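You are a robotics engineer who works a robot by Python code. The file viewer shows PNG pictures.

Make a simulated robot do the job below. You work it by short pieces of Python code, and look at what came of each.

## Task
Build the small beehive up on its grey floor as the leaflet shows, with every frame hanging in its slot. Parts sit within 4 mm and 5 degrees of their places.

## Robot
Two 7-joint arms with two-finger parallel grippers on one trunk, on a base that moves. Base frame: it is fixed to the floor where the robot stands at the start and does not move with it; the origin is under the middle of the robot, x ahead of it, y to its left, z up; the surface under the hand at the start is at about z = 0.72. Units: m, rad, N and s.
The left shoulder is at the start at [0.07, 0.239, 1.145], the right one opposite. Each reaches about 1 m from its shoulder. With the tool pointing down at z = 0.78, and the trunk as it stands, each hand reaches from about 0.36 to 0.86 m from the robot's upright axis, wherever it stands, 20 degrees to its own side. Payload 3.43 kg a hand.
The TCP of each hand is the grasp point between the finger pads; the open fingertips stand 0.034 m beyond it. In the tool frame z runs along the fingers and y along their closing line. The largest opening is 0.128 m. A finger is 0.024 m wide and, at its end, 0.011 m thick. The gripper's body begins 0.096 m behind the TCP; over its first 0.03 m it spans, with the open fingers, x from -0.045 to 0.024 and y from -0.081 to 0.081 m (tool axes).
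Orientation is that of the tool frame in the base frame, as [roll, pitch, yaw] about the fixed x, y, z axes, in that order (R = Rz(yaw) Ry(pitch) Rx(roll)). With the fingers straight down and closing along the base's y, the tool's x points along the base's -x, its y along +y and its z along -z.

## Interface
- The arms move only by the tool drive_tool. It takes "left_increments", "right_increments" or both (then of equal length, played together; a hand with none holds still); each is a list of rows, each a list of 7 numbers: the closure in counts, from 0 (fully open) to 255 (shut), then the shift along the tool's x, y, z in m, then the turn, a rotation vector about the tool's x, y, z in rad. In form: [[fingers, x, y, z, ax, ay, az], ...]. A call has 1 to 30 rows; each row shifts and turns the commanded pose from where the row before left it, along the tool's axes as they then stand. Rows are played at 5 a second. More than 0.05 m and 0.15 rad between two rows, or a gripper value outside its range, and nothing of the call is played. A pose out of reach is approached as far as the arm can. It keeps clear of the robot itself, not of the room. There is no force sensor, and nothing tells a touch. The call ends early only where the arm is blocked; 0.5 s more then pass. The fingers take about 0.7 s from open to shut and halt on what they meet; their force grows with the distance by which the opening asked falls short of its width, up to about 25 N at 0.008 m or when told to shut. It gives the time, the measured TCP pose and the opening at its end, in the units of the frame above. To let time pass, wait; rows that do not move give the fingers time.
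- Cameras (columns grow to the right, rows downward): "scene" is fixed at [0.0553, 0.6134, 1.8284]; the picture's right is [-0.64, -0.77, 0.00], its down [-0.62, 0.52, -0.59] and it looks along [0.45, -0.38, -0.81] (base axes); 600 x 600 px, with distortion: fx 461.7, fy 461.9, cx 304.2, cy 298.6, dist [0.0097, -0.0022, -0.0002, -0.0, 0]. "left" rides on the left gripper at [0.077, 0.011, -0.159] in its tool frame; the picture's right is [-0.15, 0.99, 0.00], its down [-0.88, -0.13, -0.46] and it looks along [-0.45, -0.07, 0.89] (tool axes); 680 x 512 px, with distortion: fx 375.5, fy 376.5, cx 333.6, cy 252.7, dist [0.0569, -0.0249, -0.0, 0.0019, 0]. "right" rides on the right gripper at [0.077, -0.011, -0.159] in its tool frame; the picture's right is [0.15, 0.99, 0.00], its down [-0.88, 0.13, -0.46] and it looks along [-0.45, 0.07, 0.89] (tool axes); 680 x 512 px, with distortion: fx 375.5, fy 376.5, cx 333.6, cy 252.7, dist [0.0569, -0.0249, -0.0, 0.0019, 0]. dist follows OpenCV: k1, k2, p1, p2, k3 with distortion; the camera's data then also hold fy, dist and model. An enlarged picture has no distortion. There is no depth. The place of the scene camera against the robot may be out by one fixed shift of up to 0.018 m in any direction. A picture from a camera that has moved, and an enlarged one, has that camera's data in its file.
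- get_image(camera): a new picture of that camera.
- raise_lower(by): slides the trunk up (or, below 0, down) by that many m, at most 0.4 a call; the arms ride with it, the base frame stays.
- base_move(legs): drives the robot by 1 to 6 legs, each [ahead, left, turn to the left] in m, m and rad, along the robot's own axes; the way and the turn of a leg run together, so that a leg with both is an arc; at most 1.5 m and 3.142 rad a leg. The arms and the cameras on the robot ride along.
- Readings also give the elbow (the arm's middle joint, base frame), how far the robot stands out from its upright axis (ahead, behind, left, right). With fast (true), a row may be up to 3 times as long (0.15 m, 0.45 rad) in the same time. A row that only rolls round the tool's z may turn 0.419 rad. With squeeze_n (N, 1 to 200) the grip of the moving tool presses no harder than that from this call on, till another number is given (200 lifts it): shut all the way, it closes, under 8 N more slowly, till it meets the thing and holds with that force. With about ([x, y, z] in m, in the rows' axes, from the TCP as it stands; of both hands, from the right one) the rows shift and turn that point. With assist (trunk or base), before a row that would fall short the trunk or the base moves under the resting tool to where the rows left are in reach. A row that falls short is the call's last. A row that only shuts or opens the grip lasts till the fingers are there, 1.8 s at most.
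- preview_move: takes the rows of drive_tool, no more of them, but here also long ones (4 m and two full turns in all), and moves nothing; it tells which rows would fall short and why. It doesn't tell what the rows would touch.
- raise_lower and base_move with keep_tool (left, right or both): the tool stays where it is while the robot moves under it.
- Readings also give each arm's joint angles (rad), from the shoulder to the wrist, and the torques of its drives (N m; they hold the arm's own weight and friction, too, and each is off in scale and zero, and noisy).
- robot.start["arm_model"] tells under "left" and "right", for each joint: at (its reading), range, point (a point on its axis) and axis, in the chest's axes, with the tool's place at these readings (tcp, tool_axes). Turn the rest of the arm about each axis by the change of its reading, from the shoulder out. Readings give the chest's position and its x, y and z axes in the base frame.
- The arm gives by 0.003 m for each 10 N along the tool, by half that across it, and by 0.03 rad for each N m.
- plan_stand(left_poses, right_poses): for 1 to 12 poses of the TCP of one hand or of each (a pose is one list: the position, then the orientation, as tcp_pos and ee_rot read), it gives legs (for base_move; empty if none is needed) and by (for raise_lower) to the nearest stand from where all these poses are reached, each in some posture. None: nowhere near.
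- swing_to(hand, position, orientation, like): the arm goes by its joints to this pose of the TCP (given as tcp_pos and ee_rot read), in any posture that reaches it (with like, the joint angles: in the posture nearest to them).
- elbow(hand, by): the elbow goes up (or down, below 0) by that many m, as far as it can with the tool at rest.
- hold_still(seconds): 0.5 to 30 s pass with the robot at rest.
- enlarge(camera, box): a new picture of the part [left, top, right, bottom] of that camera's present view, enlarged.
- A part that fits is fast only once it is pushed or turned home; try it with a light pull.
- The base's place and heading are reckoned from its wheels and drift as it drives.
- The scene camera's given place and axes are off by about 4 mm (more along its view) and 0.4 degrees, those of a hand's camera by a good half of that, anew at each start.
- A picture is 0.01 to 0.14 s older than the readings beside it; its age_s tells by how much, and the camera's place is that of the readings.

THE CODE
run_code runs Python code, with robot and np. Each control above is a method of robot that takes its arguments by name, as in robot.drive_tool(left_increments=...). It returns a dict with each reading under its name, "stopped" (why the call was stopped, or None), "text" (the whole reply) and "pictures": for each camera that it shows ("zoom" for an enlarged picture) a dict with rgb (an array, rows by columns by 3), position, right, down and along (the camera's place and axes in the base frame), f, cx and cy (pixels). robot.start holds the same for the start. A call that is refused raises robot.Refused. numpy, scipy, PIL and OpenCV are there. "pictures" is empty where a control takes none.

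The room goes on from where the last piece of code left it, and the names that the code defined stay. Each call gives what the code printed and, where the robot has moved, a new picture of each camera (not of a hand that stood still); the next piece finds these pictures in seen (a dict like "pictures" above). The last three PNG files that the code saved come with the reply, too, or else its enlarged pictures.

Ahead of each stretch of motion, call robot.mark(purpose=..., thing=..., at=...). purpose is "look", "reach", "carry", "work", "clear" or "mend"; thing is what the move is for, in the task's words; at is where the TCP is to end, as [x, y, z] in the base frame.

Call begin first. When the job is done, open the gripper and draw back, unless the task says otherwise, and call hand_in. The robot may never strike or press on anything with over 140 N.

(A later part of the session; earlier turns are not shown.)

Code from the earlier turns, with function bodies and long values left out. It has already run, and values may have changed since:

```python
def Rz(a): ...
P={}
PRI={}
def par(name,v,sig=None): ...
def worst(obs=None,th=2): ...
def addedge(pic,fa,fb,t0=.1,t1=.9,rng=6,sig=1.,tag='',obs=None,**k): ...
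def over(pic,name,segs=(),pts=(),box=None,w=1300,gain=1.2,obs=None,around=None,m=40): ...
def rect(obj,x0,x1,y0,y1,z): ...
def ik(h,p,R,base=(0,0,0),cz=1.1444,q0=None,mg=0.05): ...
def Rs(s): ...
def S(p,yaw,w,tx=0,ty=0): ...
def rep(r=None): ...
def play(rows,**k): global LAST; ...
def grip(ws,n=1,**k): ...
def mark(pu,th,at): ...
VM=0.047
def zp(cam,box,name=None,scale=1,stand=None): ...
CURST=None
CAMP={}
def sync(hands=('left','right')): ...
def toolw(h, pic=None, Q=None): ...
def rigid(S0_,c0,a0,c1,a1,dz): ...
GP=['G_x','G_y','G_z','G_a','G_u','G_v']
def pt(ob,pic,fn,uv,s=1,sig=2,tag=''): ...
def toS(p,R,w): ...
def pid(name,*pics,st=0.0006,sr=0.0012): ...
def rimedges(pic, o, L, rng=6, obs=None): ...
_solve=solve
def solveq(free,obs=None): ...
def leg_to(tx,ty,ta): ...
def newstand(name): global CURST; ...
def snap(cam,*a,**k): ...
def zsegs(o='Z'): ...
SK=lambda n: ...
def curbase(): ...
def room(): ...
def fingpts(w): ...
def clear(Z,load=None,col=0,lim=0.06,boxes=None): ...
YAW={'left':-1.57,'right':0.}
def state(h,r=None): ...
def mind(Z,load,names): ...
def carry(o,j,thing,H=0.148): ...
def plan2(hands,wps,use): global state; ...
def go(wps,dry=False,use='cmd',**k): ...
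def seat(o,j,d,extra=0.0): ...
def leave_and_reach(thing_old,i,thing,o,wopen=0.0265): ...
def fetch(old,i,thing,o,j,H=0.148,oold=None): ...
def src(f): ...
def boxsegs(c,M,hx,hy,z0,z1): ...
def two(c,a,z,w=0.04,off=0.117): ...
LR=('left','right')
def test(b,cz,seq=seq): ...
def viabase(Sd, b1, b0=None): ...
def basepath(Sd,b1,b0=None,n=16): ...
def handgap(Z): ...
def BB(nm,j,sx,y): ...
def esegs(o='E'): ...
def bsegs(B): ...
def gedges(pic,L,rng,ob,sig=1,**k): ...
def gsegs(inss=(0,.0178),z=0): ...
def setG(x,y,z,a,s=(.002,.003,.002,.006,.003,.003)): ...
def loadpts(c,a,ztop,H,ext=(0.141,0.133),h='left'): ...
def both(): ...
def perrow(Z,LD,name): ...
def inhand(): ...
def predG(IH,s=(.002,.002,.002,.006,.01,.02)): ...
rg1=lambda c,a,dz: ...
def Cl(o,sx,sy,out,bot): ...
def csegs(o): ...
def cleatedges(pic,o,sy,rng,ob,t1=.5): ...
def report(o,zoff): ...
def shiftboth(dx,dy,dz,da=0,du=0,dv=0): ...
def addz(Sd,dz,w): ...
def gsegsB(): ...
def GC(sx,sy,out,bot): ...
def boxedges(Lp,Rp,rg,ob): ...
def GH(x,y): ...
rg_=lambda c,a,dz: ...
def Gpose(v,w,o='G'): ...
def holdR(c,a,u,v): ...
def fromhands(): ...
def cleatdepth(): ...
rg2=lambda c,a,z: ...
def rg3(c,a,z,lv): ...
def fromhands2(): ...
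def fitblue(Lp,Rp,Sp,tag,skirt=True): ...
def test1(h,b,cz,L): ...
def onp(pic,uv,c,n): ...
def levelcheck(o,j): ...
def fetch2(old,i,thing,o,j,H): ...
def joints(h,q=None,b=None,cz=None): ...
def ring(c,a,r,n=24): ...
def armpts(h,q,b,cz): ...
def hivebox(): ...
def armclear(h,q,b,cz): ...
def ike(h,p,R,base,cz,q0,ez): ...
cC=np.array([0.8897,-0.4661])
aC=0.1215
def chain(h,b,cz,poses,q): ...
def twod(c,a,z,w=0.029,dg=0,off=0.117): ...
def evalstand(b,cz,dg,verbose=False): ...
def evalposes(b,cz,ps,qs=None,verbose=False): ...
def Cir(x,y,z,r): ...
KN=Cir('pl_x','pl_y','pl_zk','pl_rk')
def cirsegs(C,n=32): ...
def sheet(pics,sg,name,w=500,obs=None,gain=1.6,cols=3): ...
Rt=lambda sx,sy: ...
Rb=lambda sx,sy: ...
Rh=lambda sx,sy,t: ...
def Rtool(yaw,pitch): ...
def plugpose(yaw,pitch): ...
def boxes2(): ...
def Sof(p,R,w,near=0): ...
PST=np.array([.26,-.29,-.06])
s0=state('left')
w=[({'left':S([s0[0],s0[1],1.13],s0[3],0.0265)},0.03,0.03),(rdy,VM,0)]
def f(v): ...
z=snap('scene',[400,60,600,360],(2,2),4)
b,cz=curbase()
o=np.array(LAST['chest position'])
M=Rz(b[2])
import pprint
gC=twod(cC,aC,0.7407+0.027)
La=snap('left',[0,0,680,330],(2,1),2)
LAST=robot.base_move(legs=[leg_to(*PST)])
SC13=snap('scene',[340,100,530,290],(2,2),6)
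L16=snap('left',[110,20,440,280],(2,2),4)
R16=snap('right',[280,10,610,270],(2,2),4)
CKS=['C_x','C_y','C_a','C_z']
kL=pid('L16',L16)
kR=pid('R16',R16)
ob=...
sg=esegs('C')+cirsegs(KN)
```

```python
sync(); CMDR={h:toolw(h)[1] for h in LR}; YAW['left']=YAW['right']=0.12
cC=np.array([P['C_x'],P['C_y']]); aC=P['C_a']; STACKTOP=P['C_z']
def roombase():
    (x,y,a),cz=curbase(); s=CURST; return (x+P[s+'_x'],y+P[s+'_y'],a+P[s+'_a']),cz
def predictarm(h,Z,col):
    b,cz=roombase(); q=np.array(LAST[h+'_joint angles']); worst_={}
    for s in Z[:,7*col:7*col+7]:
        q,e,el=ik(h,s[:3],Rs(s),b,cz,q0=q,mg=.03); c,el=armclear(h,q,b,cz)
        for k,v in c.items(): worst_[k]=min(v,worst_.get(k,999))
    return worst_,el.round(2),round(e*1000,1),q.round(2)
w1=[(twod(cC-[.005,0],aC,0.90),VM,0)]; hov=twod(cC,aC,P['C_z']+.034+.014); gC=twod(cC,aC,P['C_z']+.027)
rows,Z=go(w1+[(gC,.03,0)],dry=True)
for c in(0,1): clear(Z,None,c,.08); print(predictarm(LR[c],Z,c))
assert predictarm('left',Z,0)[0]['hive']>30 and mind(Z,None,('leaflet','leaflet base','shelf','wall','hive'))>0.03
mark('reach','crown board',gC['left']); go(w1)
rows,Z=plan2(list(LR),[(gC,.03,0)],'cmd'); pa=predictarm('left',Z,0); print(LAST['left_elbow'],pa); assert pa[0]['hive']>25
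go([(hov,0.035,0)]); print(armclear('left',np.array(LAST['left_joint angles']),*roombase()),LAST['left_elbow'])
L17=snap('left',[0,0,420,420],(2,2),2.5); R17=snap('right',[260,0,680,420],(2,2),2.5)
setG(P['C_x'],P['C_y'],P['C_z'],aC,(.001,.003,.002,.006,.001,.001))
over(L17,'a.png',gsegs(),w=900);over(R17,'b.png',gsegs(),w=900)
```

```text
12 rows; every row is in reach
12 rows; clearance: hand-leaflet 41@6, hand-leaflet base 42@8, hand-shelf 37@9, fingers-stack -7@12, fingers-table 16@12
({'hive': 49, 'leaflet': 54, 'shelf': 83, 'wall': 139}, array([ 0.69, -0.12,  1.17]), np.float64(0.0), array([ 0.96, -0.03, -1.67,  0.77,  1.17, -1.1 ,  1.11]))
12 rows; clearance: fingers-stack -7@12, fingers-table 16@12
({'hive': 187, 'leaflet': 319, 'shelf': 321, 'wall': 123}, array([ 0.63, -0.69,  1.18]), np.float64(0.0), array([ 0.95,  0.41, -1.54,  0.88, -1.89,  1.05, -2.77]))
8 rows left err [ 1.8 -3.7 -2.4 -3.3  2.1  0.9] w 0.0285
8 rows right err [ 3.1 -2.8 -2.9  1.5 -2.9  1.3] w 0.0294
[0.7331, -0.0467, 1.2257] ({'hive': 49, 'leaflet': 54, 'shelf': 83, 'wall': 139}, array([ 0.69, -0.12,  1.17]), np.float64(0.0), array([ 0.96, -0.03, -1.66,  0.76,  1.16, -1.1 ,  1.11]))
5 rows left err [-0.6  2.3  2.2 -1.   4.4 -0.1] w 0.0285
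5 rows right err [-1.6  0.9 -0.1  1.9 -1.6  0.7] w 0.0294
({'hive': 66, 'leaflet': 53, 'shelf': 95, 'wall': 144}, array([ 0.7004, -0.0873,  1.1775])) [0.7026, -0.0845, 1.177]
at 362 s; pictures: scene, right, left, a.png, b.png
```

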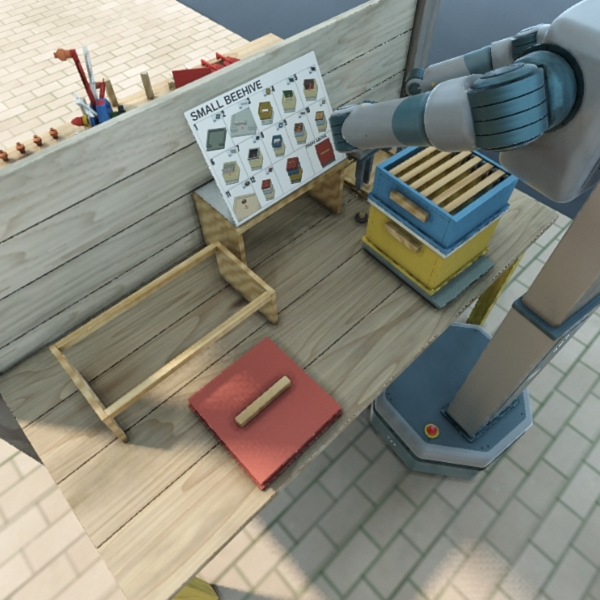

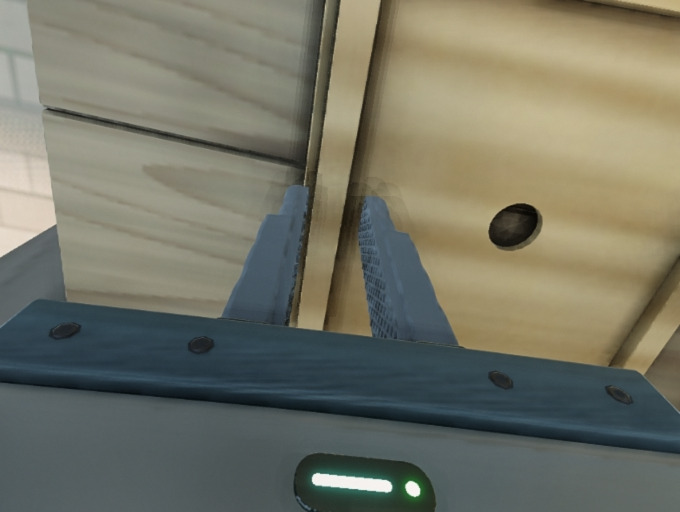

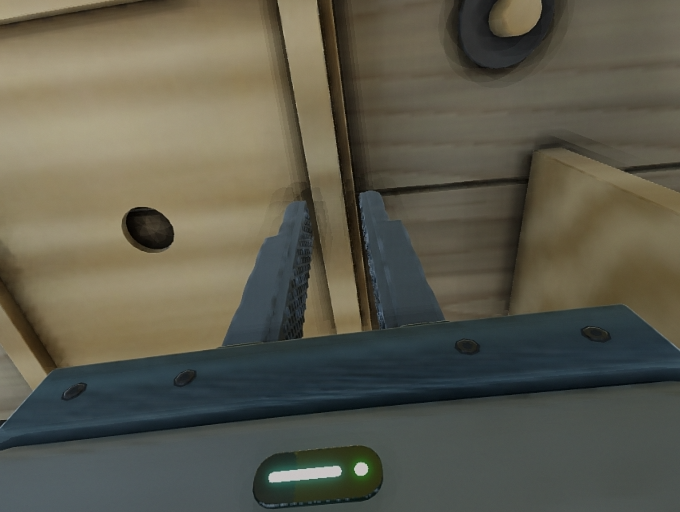

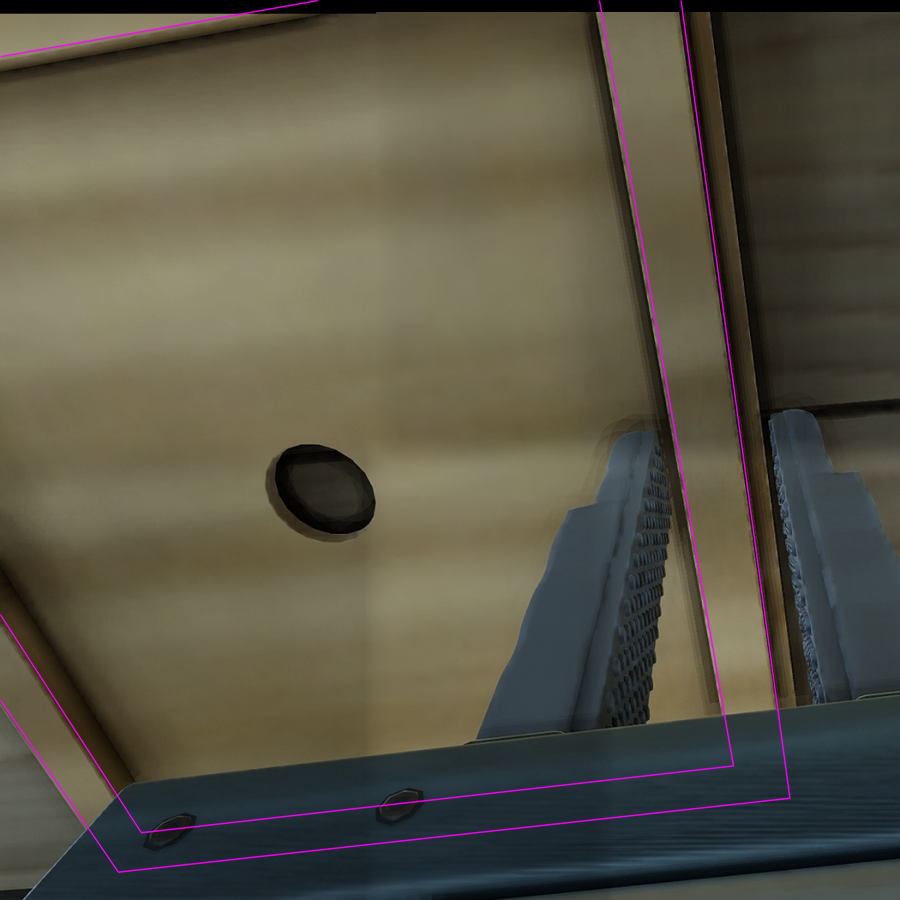

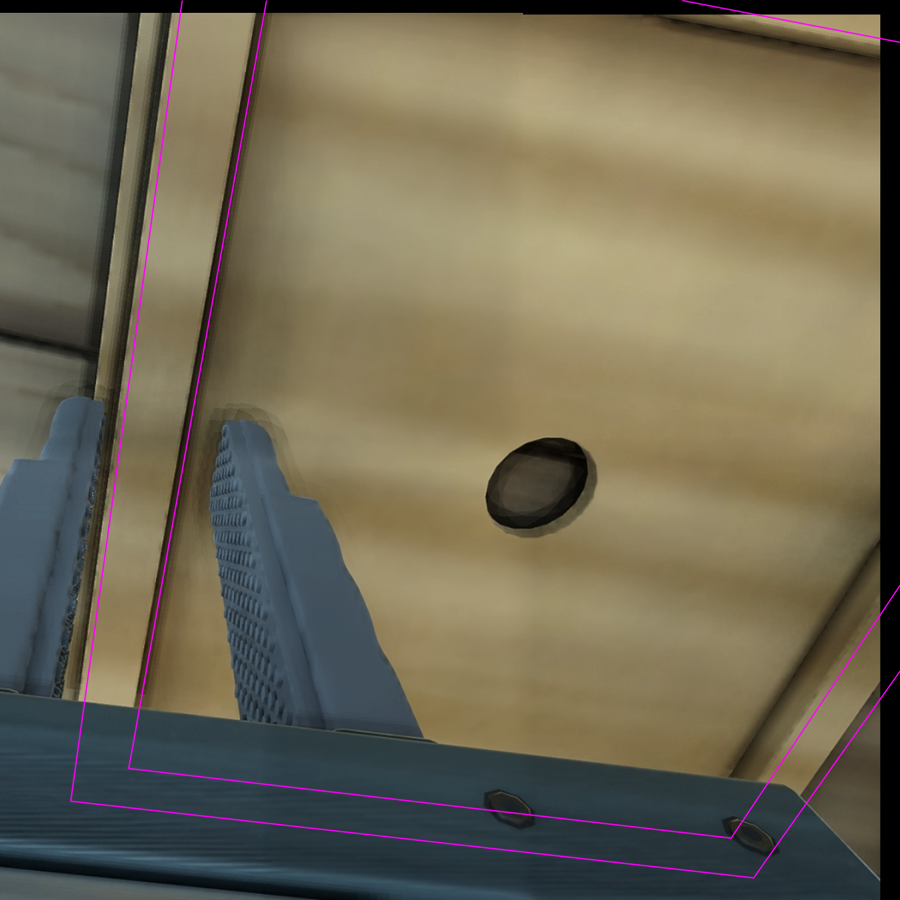

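```python
P['G_y']-=.0015
kL=pid('L17',L17); kR=pid('R17',R17)
for rg in(5,3):
    ob=[]
    gedges(L17,[('L',0,0,.15,.9),('L',.0178,0,.1,.95),('R',0,0,.74,.92)],rg,ob); gedges(R17,[('R',0,0,.15,.9),('R',.0178,0,.1,.95),('L',0,0,.76,.92)],rg,ob)
    solveq(GP+kL+kR,ob)
worst(ob);print([round(P[k]*1000,1) for k in kL+kR])
cG=np.array([P['G_x'],P['G_y']]); aG=P['G_a']; zG=P['G_z']
gC=twod(cG,aG,zG+.0268)
for h,k in(('left','L17'),('right','R17')): gC[h][1]-=P[k+'_ty']; gC[h][2]-=P[k+'_tz']
aim={h:gC[h].copy() for h in LR}; aim['left'][:3]+=[.0005,-.0006,0]; aim['right'][:3]+=[.0007,-.0008,-.0013]
mark('reach','crown board',gC['left']); go([(aim,0.008,0)])
for h in LR: print(h,((state(h)[:6]-gC[h][:6])*1000).round(1))
a=zp('left',[270,140,430,260],'a.png'); b=zp('right',[250,140,410,260],'b.png')
```

```text
no edge right GL0
rms 0.58 G_x=0.8890; G_y=-0.4668; G_z=0.7415; G_a=0.1209; G_u=0.0001; G_v=0.0001
no edge right GL0
rms 0.59 G_x=0.8890; G_y=-0.4668; G_z=0.7415; G_a=0.1209; G_u=0.0001; G_v=0.0001
[np.float64(0.0), np.float64(-0.4), np.float64(-0.4), np.float64(-0.2), np.float64(-0.0), np.float64(-0.6), np.float64(-0.1), np.float64(0.3), np.float64(0.4), np.float64(0.0), np.float64(-0.0), np.float64(0.6)]
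3 rows left err [-0.4 -1.5 -1.8 -3.   2.7  0.1] w 0.0285
3 rows right err [ 0.5  1.3 -0.8 -0.  -0.5  2.4] w 0.0293
left [ 0.1 -2.1 -1.8 -3.   2.7  0.1]
right [ 1.2  0.5 -2.1 -0.  -0.5  2.4]
at 363 s; pictures: scene, right, left, a.png, b.png
```

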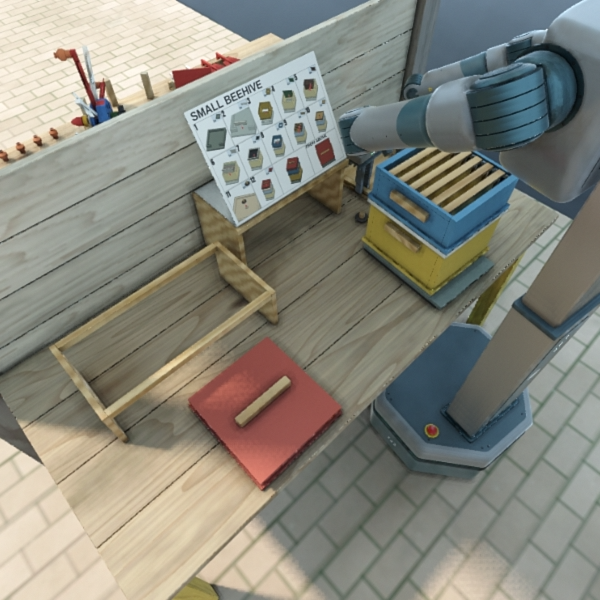

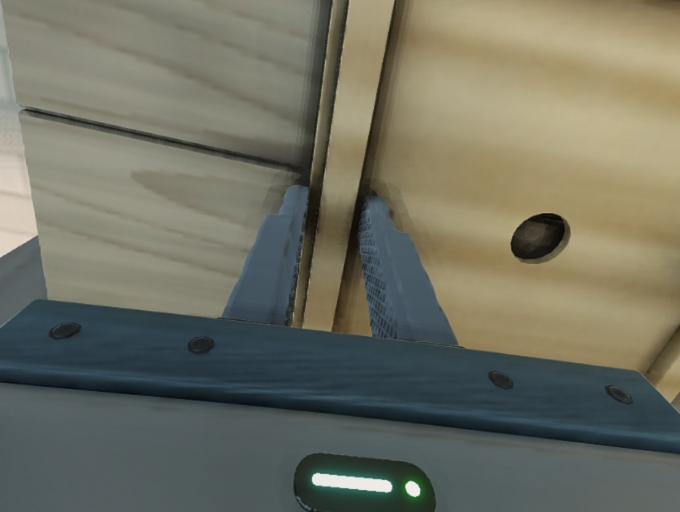

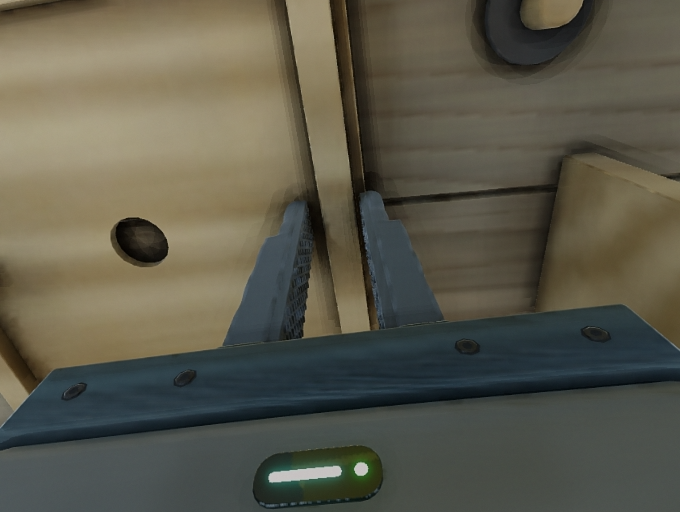

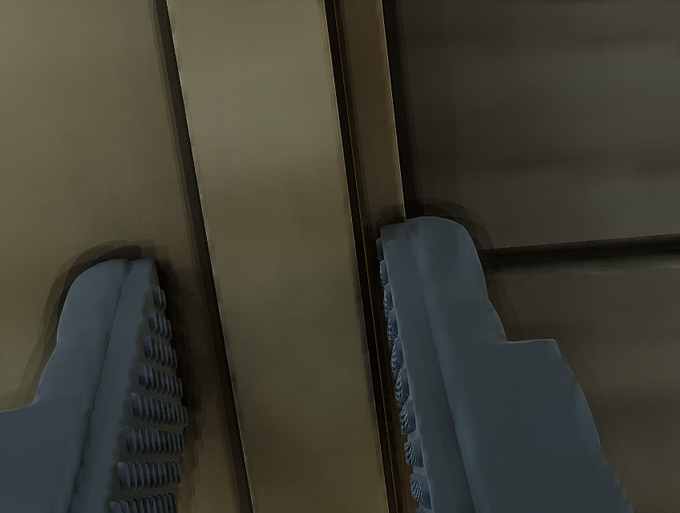

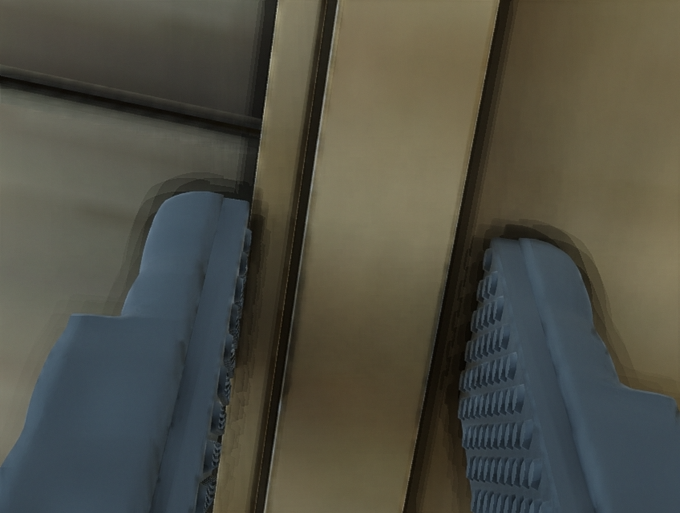

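```python
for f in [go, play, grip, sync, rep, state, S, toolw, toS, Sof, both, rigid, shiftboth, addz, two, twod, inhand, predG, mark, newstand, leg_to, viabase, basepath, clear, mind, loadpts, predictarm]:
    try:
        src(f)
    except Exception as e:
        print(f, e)
rep()
print(gC)
```

```text
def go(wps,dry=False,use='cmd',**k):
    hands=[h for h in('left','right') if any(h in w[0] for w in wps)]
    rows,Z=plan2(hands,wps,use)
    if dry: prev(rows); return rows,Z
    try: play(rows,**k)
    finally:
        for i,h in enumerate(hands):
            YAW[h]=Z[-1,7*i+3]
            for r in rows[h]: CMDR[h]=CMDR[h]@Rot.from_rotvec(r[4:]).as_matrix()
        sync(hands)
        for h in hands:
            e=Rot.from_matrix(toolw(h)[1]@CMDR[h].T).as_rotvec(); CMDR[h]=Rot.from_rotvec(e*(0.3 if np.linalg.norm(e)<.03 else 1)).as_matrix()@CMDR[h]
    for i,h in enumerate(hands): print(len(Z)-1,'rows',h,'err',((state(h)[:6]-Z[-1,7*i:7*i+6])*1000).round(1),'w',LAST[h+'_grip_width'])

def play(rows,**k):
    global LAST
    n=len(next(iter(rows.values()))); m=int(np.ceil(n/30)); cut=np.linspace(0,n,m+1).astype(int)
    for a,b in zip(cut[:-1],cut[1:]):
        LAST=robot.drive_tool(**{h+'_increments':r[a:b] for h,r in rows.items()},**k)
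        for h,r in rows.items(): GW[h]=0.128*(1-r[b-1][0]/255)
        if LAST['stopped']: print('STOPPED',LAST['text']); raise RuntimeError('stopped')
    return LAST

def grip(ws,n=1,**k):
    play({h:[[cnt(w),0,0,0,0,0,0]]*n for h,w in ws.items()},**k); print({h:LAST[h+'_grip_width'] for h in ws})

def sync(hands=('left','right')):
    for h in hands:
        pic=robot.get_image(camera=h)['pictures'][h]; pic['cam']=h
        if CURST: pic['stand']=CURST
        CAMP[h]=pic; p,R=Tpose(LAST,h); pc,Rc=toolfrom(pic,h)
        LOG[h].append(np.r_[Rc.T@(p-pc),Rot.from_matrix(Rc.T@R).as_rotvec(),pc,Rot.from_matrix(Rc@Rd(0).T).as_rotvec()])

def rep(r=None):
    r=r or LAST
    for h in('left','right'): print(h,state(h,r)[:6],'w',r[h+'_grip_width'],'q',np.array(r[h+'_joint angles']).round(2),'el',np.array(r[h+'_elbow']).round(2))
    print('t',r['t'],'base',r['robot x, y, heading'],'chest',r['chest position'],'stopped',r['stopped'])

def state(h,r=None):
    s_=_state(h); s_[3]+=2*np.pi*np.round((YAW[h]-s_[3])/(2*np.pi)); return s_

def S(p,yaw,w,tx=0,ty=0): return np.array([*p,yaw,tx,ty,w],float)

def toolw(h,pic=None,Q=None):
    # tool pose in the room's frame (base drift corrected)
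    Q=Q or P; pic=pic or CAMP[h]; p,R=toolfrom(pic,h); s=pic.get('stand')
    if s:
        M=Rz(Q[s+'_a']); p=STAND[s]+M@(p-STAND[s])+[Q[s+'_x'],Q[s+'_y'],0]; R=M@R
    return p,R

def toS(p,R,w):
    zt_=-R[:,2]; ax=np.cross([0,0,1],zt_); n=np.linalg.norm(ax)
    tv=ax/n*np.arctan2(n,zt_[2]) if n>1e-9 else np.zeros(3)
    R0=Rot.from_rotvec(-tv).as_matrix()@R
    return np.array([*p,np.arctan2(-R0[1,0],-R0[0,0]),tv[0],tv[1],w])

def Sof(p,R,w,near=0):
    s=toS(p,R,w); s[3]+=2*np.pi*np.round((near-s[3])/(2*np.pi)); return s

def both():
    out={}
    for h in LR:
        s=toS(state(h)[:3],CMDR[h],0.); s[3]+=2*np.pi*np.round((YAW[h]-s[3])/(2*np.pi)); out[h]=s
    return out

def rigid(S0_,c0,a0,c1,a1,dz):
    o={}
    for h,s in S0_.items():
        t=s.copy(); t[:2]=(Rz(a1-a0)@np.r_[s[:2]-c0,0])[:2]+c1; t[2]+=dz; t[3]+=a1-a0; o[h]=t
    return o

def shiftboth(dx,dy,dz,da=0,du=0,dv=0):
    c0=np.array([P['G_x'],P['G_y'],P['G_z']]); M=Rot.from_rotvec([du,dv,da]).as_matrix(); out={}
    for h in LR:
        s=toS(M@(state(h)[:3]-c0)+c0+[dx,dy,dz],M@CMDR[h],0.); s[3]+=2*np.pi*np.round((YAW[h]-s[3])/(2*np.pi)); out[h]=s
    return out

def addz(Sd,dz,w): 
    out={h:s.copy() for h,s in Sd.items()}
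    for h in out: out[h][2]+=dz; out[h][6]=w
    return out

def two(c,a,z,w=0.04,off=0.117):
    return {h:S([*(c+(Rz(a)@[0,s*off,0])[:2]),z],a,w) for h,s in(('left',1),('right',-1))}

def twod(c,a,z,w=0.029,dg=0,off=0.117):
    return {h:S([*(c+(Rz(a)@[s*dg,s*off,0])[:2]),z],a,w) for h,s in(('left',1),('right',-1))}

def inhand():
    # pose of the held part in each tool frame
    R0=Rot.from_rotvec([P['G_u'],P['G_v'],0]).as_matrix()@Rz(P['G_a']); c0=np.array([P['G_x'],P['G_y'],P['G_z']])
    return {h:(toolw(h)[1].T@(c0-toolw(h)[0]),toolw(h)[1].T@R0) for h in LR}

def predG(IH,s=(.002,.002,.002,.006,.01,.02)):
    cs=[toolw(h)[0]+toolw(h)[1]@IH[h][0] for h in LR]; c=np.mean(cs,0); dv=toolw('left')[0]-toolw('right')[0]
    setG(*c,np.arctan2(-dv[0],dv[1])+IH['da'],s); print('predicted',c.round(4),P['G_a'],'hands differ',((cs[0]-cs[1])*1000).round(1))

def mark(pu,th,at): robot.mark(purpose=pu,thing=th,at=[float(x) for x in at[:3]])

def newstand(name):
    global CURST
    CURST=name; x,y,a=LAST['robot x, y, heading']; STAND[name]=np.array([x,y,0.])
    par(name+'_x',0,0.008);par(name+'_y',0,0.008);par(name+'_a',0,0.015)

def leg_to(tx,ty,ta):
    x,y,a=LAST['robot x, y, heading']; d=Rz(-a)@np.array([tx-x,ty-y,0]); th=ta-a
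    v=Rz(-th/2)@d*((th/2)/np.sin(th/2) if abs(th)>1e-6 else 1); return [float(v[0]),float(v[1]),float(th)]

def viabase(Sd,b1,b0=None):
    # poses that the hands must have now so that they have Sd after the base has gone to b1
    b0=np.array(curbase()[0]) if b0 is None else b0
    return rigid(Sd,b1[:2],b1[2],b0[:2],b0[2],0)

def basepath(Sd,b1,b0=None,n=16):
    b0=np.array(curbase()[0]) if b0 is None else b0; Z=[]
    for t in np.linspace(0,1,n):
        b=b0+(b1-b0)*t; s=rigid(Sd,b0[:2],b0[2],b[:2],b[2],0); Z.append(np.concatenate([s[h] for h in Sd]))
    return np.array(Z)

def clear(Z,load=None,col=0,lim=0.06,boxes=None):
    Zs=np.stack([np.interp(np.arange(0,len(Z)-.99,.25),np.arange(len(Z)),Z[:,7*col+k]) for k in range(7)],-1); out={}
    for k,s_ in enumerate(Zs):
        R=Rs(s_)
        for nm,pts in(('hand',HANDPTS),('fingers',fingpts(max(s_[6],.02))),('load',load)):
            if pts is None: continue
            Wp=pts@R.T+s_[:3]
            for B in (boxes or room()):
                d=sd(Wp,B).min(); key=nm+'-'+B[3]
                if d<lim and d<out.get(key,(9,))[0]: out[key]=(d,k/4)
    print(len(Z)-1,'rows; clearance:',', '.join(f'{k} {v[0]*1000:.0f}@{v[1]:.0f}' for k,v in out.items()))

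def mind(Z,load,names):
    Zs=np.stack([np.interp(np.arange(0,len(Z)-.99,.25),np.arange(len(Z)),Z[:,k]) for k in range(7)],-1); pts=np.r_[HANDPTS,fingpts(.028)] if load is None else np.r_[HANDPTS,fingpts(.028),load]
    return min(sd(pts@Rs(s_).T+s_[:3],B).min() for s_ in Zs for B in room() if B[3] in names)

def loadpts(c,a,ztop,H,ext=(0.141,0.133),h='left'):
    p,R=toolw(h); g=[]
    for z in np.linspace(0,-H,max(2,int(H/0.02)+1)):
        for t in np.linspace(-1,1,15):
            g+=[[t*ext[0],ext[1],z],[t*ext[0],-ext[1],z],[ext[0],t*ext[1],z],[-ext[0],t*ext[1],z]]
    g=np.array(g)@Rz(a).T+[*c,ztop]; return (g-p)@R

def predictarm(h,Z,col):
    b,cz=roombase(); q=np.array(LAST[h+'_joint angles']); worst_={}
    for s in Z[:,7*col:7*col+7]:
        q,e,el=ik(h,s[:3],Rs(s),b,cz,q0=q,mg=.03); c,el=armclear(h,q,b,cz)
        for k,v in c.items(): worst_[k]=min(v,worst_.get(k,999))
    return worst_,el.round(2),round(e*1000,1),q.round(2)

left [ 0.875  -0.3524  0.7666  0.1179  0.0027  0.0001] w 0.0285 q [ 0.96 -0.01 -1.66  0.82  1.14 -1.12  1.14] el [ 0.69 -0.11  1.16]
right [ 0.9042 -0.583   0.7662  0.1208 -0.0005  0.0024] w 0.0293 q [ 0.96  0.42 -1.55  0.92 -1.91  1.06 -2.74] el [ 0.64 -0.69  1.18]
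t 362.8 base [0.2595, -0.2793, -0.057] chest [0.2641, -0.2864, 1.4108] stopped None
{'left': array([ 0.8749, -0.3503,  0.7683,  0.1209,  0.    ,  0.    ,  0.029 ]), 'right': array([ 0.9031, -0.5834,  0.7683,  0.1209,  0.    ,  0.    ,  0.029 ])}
at 363 s; pictures: none, as the robot has not moved
```

```python
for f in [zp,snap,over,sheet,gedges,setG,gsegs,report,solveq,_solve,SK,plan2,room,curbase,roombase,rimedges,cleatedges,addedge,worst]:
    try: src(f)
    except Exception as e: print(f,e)
from PIL import Image
ims=[robot.get_image(camera=c)['pictures'][c]['rgb'] for c in ('left','right','scene')]
Image.fromarray(ims[0]).save('a.png');Image.fromarray(ims[1]).save('b.png');Image.fromarray(ims[2]).save('c.png')
```

```text
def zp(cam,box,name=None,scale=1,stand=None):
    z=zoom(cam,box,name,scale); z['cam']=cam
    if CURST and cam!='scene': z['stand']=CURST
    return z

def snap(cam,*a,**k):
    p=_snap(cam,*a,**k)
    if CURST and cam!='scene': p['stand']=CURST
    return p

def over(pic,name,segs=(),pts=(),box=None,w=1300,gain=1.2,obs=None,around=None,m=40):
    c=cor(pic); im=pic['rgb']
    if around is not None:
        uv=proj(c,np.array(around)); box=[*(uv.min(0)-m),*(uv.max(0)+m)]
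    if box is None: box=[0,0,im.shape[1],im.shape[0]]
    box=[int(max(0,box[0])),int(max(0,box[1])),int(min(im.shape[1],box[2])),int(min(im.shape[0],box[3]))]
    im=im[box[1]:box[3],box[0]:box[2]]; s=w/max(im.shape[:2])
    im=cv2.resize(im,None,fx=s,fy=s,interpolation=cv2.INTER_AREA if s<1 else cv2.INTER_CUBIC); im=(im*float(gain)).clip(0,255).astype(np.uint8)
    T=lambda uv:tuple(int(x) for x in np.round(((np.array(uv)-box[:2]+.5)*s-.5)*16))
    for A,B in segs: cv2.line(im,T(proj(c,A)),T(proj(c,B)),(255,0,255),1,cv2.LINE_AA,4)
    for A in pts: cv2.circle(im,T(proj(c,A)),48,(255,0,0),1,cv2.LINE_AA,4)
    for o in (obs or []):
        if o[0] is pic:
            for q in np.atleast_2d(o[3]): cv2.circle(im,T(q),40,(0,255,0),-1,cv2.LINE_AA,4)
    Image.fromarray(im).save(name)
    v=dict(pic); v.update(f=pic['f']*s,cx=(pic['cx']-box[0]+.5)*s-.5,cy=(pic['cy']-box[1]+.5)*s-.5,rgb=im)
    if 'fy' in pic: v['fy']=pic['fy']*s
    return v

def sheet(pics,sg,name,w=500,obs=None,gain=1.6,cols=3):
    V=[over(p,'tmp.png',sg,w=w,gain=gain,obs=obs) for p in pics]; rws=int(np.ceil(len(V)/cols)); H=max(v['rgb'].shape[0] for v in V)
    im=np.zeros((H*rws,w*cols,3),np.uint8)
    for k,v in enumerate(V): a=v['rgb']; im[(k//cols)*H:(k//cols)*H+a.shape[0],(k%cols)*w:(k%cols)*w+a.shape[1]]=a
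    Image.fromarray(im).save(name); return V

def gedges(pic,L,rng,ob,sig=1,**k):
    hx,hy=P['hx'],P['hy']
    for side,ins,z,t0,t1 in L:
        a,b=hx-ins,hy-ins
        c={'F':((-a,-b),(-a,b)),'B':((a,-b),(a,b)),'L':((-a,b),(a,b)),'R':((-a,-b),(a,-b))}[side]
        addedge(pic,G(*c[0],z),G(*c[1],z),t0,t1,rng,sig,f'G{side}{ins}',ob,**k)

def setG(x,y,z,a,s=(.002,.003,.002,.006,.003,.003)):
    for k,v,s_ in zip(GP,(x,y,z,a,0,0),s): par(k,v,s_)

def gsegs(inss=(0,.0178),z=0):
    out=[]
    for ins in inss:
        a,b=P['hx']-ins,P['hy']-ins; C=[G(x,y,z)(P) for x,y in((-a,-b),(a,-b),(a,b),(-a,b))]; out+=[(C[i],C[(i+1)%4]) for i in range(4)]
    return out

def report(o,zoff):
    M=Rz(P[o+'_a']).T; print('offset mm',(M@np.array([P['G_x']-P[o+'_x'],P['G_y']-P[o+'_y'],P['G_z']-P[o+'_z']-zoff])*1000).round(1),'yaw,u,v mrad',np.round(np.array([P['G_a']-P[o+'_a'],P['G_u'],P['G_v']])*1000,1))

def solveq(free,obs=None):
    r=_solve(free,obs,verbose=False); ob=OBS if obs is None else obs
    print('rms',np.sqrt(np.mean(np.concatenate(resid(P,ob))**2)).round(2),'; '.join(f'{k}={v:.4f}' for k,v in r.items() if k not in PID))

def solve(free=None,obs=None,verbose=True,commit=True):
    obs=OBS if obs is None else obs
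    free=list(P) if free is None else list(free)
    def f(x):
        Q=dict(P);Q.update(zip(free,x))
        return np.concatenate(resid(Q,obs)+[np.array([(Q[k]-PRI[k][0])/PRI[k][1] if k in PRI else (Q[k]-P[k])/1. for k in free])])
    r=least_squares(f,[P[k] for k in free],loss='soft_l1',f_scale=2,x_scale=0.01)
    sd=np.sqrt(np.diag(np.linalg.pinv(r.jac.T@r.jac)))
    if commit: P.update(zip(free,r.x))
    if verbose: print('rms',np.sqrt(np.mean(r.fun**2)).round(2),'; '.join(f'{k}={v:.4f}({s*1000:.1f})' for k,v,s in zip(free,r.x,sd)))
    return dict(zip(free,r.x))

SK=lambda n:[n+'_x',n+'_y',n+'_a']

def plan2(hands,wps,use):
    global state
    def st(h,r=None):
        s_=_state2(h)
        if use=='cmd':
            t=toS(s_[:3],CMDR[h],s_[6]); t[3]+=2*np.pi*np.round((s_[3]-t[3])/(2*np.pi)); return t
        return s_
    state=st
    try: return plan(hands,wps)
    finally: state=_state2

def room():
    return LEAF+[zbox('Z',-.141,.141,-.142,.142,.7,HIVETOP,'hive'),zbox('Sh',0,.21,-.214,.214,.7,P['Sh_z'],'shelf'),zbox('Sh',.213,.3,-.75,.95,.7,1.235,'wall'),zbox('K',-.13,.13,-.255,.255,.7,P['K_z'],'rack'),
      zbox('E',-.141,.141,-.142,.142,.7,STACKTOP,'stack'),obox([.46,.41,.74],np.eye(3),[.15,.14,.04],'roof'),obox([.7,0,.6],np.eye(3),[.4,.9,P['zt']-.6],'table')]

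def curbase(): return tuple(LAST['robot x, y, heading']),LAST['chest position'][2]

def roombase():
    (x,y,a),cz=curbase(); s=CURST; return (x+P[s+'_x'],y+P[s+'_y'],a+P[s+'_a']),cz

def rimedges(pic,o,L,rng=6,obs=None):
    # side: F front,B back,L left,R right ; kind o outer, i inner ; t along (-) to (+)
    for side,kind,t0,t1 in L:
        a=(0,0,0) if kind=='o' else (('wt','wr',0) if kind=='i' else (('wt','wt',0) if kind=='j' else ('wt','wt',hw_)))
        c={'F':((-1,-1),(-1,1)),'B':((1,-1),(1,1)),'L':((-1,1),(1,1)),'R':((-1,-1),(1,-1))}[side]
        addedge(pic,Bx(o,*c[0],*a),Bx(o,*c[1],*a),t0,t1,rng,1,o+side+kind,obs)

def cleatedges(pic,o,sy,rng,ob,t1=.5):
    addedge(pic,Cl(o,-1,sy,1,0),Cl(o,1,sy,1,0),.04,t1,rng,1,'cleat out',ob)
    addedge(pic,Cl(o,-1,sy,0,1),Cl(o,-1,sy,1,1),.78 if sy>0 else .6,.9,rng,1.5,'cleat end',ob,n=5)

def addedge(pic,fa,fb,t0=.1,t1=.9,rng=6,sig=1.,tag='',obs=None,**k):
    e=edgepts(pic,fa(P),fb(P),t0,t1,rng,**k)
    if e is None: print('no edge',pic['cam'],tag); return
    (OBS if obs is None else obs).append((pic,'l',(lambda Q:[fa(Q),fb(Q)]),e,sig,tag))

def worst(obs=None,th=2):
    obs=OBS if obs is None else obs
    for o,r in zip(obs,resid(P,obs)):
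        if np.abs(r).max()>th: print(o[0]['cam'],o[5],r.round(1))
at 363 s; pictures: a.png, b.png, c.png
```

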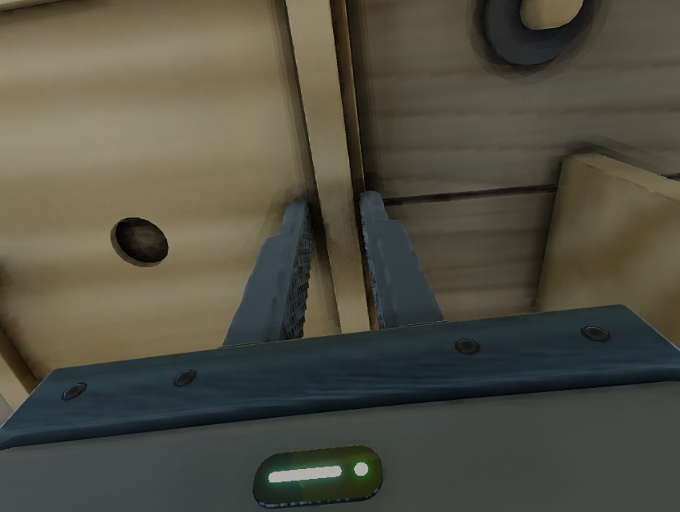

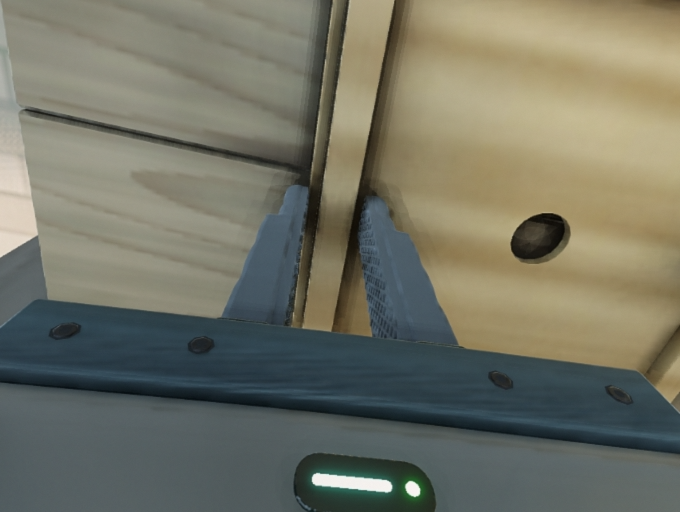

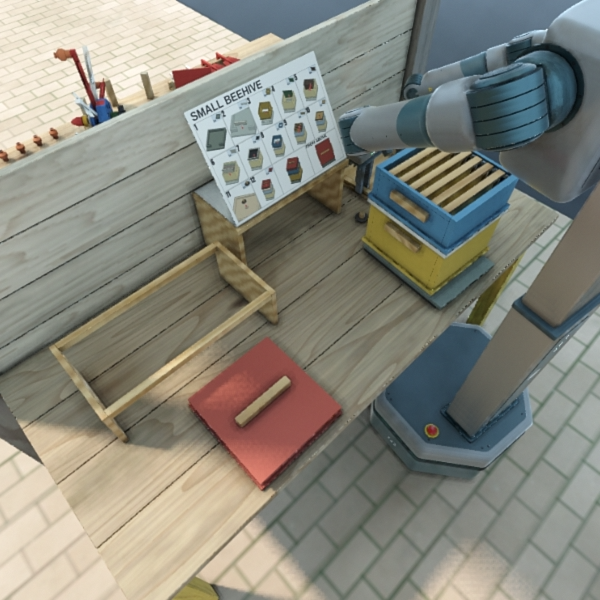

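```python
mark('reach','crown board',gC['right'])
T={h:gC[h].copy() for h in LR}
T['left'][2]-=0.0007; T['right'][2]-=0.0003; T['left'][1]-=0.0005; T['right'][0]+=0.001; T['right'][1]+=.001
go([(T,0.02,0)])
print({h:((state(h)[:3]-gC[h][:3])*1000).round(1) for h in LR})
grip({'left':0,'right':0}); sync(); rep()
print({h:((state(h)[:3]-gC[h][:3])*1000).round(1) for h in LR})
```

```text
1 rows left err [ 1.   1.  -0.2 -1.7  3.2 -0.3] w 0.0285
1 rows right err [-0.2 -1.   1.4  2.2 -2.8  1.7] w 0.0294
{'left': array([ 1. ,  0.5, -0.9]), 'right': array([ 0.8, -0. ,  1.1])}
{'left': 0.0177, 'right': 0.0178}
left [ 0.8768 -0.3511  0.7683  0.1217  0.0018  0.0031] w 0.0177 q [ 0.97  0.   -1.66  0.83  1.14 -1.12  1.14] el [ 0.69 -0.1   1.16]
right [ 0.9051 -0.5826  0.769   0.1231  0.0038 -0.0032] w 0.0178 q [ 0.96  0.42 -1.55  0.93 -1.91  1.06 -2.74] el [ 0.64 -0.69  1.18]
t 364.2 base [0.2595, -0.2793, -0.057] chest [0.2644, -0.2864, 1.4108] stopped None
{'left': array([ 2. , -0.8, -0.1]), 'right': array([2. , 0.8, 0.7])}
at 364 s; pictures: scene, right, left
```

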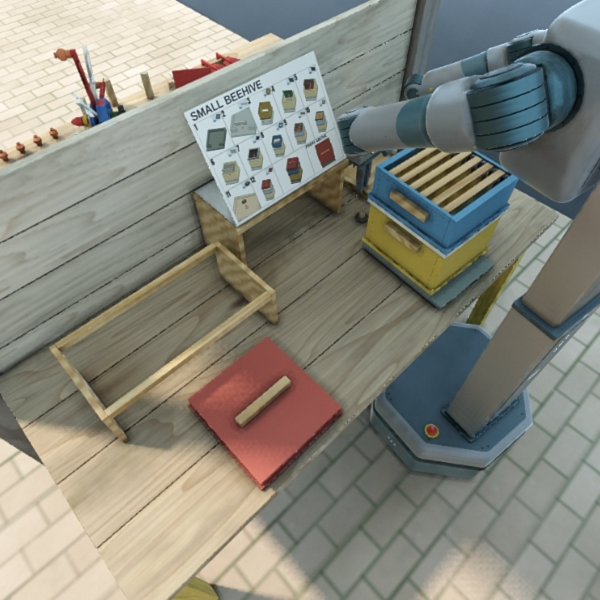

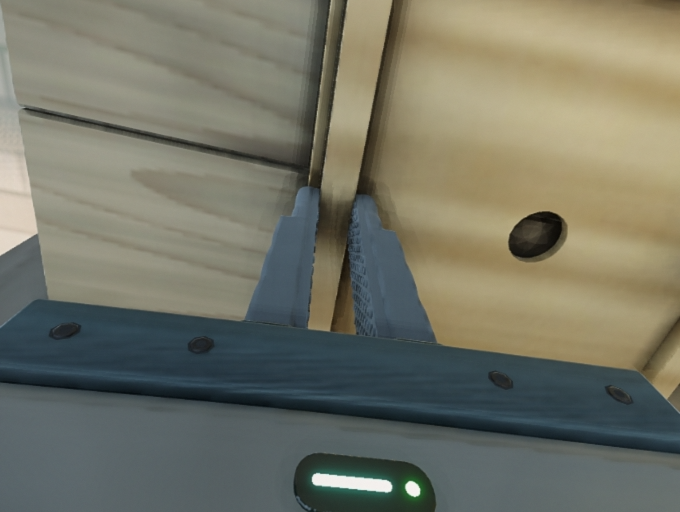

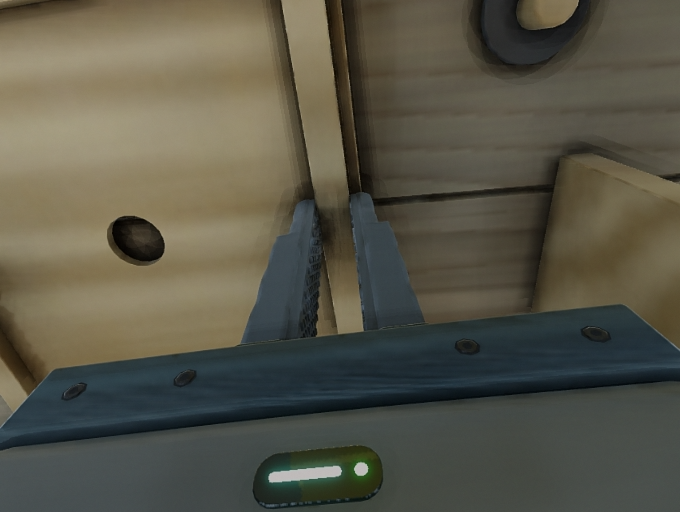

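```python
IH=inhand(); dv=toolw('left')[0]-toolw('right')[0]; IH['da']=P['G_a']-np.arctan2(-dv[0],dv[1]); print(IH['da'],IH['left'][0],IH['right'][0])
ref={h:seen[h]['rgb'].copy() for h in LR}
S0=both()
mark('carry','crown board',[0.545,-0.2917+0.117,1.086])
go([(addz(S0,0.004,0),0.004,0),(addz(S0,0.03,0),0.012,0)])
rep()
```

```text
-0.0005819462664084923 [ 0.0019 -0.1164  0.0265] [0.0019 0.1168 0.0279]
4 rows left err [-0.4 -0.6 -1.3 -0.   2.9  1. ] w 0.0177
4 rows right err [-0.1 -0.6 -1.  -0.9  4.8 -4.3] w 0.0179
left [ 0.8765 -0.3516  0.7969  0.1203  0.0038  0.0009] w 0.0177 q [ 1.    0.04 -1.64  0.95  1.13 -1.18  1.21] el [ 0.7  -0.09  1.18]
right [ 0.905  -0.5832  0.7981  0.1206  0.0039 -0.0038] w 0.0179 q [ 1.    0.47 -1.55  1.04 -1.92  1.1  -2.68] el [ 0.64 -0.71  1.19]
t 365.5 base [0.2595, -0.2793, -0.057] chest [0.2649, -0.2867, 1.4107] stopped None
at 365 s; pictures: scene, right, left
```

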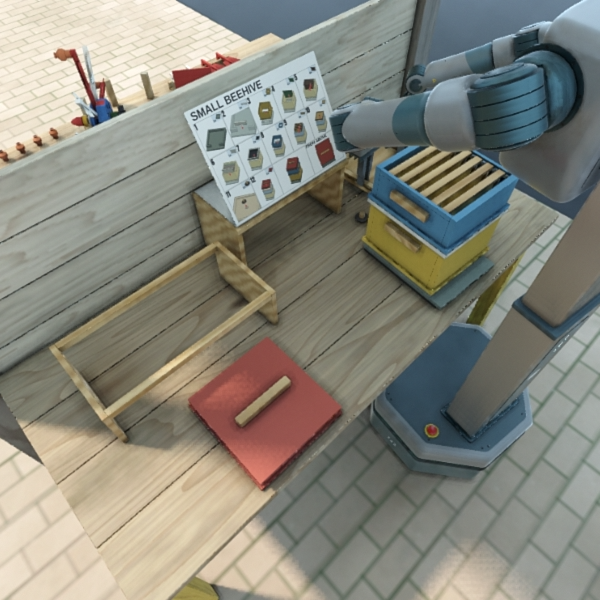

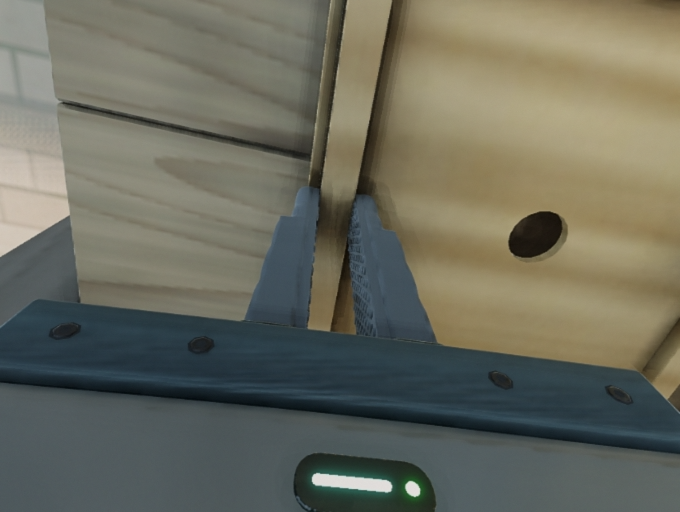

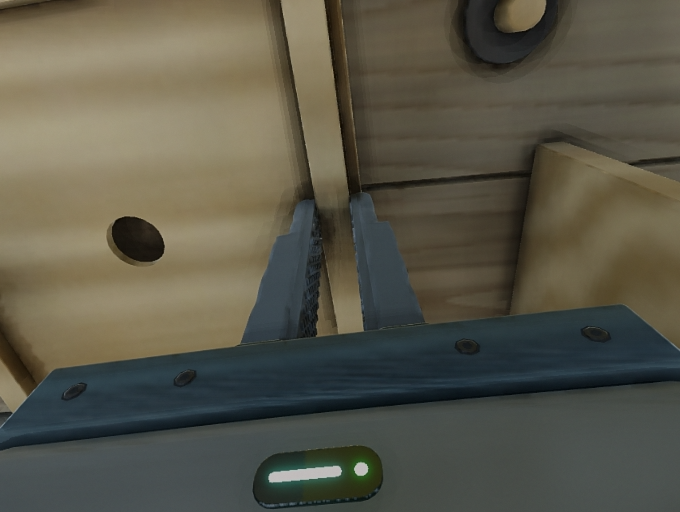

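```python
predG(IH)
cN=np.array([P['G_x'],P['G_y']]); aN=P['G_a']
LD=loadpts(cN,aN,P['G_z'],0.026)
STACKTOP=0.7176
S0=both()
Sup=rigid(S0,cN,aN,cN+[-0.005,-0.005],aN,1.128-S0['left'][2])
for h in LR: Sup[h][6]=0
rows,Z=go([(Sup,0.03,0)],dry=True)
clear(Z,LD,0); clear(Z,None,1)
print(predictarm('left',Z,0)); print(predictarm('right',Z,1))
b1=np.array([0.14,-0.35,0.06])
Zb=basepath(Sup,b1); clear(Zb,LD,0); clear(Zb,None,1); print(Zb[-1].round(3))
print(leg_to(*b1)); print({k:round(P[k],4) for k in P if k[:2] in('sA','sB','sC','sD','sE','sF')})
print(LAST['text'])
```

```text
predicted [ 0.8889 -0.4674  0.7702] 0.12215580223262801 hands differ [-0.7 -0.  -0.6]
13 rows; every row is in reach
13 rows; clearance: hand-leaflet 46@4, hand-leaflet base 45@1, hand-shelf 40@0, fingers-stack 45@0, fingers-table 45@0, load-hive 43@11, load-wall 22@0, load-stack 27@0, load-table 26@0
13 rows; clearance: fingers-stack 46@0, fingers-table 46@0
({'hive': 67, 'leaflet': 60, 'shelf': 103, 'wall': 137}, array([ 0.77, -0.04,  1.35]), np.float64(0.0), array([ 1.4 ,  0.17, -1.46,  1.47,  1.4 , -1.64,  1.47]))
({'hive': 200, 'leaflet': 321, 'shelf': 329, 'wall': 121}, array([ 0.64, -0.8 ,  1.36]), np.float64(0.0), array([ 1.41,  0.7 , -1.44,  1.56, -1.69,  1.6 , -2.48]))
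15 rows; clearance: load-hive 32@15, load-wall 27@0
15 rows; clearance: 
[ 0.757 -0.355  1.128  0.237  0.002  0.     0.     0.812 -0.582  1.129  0.238  0.001 -0.001  0.   ]
[-0.11967416299443215, -0.07056090982261053, 0.11699999999999999]
{'sA_x': np.float64(0.0014), 'sA_y': np.float64(-0.0008), 'sA_a': np.float64(-0.0056), 'sB_x': 0.0014, 'sB_y': -0.0008, 'sB_a': -0.0056, 'sC_x': np.float64(0.0022), 'sC_y': np.float64(0.0002), 'sC_a': np.float64(-0.01), 'sD_x': np.float64(0.0001), 'sD_y': np.float64(-0.0063), 'sD_a': np.float64(-0.0053), 'sE_x': np.float64(0.0013), 'sE_y': np.float64(-0.0004), 'sE_a': np.float64(-0.0129), 'sF_x': np.float64(-0.001), 'sF_y': np.float64(-0.0064), 'sF_a': np.float64(-0.0065)}
t: 365.5
left_tcp_pos: [0.877, -0.3412, 0.7972]
left_ee_rot: [3.139, -0.003, -3.013]
left_grip_width: 0.0177
left_joint angles: [1.002, 0.04, -1.644, 0.948, 1.133, -1.18, 1.206]
left_joint torques: [27.11, -2.76, 6.29, 3.5, 0.16, -0.15, 0.25]
left_elbow: [0.6985, -0.0854, 1.1785]
right_tcp_pos: [0.9064, -0.5733, 0.7966]
right_ee_rot: [3.141, 0.003, -3.014]
right_grip_width: 0.0179
right_joint angles: [0.997, 0.469, -1.552, 1.042, -1.918, 1.105, -2.679]
right_joint torques: [26.97, 6.15, 8.38, 2.36, 0.12, 0.22, 0.03]
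right_elbow: [0.6392, -0.7131, 1.1928]
left joints allow a turn about the tool's z of: [4.189, -1.92]
right joints allow a turn about the tool's z of: [6.109, -0.349]
trunk travel left (down, up): [-0.892, 0.048]
robot x, y, heading: [0.2595, -0.2793, -0.057]
stands out: [0.722, 0.299, 0.305, 0.479]
chest position: [0.2649, -0.2867, 1.4107]
chest axes: [[0.9982, -0.0594, -0.0049], [0.0594, 0.9982, 0.0011], [0.0048, -0.0014, 1.0]]
at 365 s; pictures: scene
```

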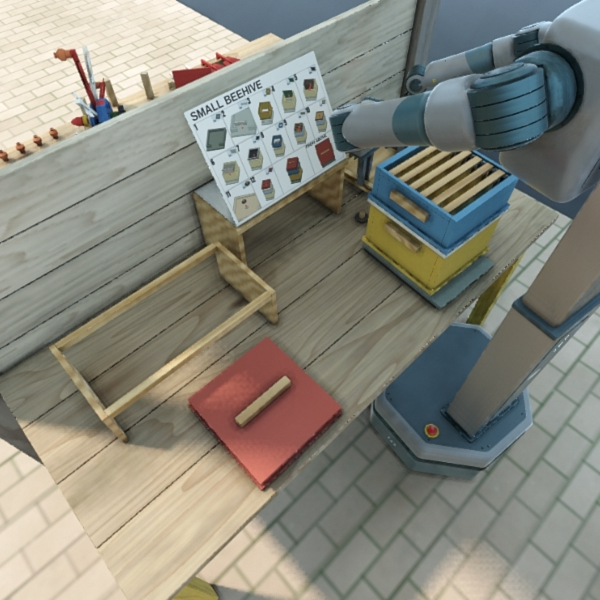

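```python
Sup=rigid(S0,cN,aN,cN+[-0.012,-0.005],aN,1.128-S0['left'][2])
for h in LR: Sup[h][6]=0
Sm=rigid(S0,cN,aN,cN+[-0.004,-0.002],aN,0.03)
for h in LR: Sm[h][6]=0
rows,Z=go([(Sm,0.015,0.01),(Sup,0.028,0)],dry=True); clear(Z,LD,0); print(np.diff(Z[:,2]).round(3))
go([(Sm,0.015,0.01),(Sup,0.028,0)]); rep(); predG(IH)
```

```text
14 rows; every row is in reach
14 rows; clearance: hand-leaflet 47@4, hand-leaflet base 45@1, hand-shelf 40@0, fingers-stack 45@0, fingers-table 45@0, load-hive 36@12, load-wall 22@0, load-stack 27@0, load-table 26@0
[0.012 0.015 0.02  0.027 0.027 0.027 0.027 0.027 0.027 0.027 0.027 0.027 0.026 0.012]
14 rows left err [-0.9  0.9  2.5  0.5  4.3  4.3] w 0.0177
14 rows right err [ 0.9  0.4  1.9 -0.3  9.2 -2.2] w 0.0179
left [ 0.8636 -0.3558  1.1305  0.1208  0.0061  0.0045] w 0.0177 q [ 1.42  0.2  -1.46  1.54  1.42 -1.65  1.52] el [ 0.77 -0.02  1.35]
right [ 0.8939 -0.5878  1.131   0.1209  0.0098 -0.0029] w 0.0179 q [ 1.41  0.72 -1.43  1.62 -1.69  1.6  -2.44] el [ 0.64 -0.8   1.36]
t 368.7 base [0.2595, -0.2793, -0.057] chest [0.2649, -0.2867, 1.4112] stopped None
predicted [ 0.8768 -0.4716  1.1037] 0.12965494412539014 hands differ [-2.5  0.4 -0.9]
at 369 s; pictures: scene, right, left
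```

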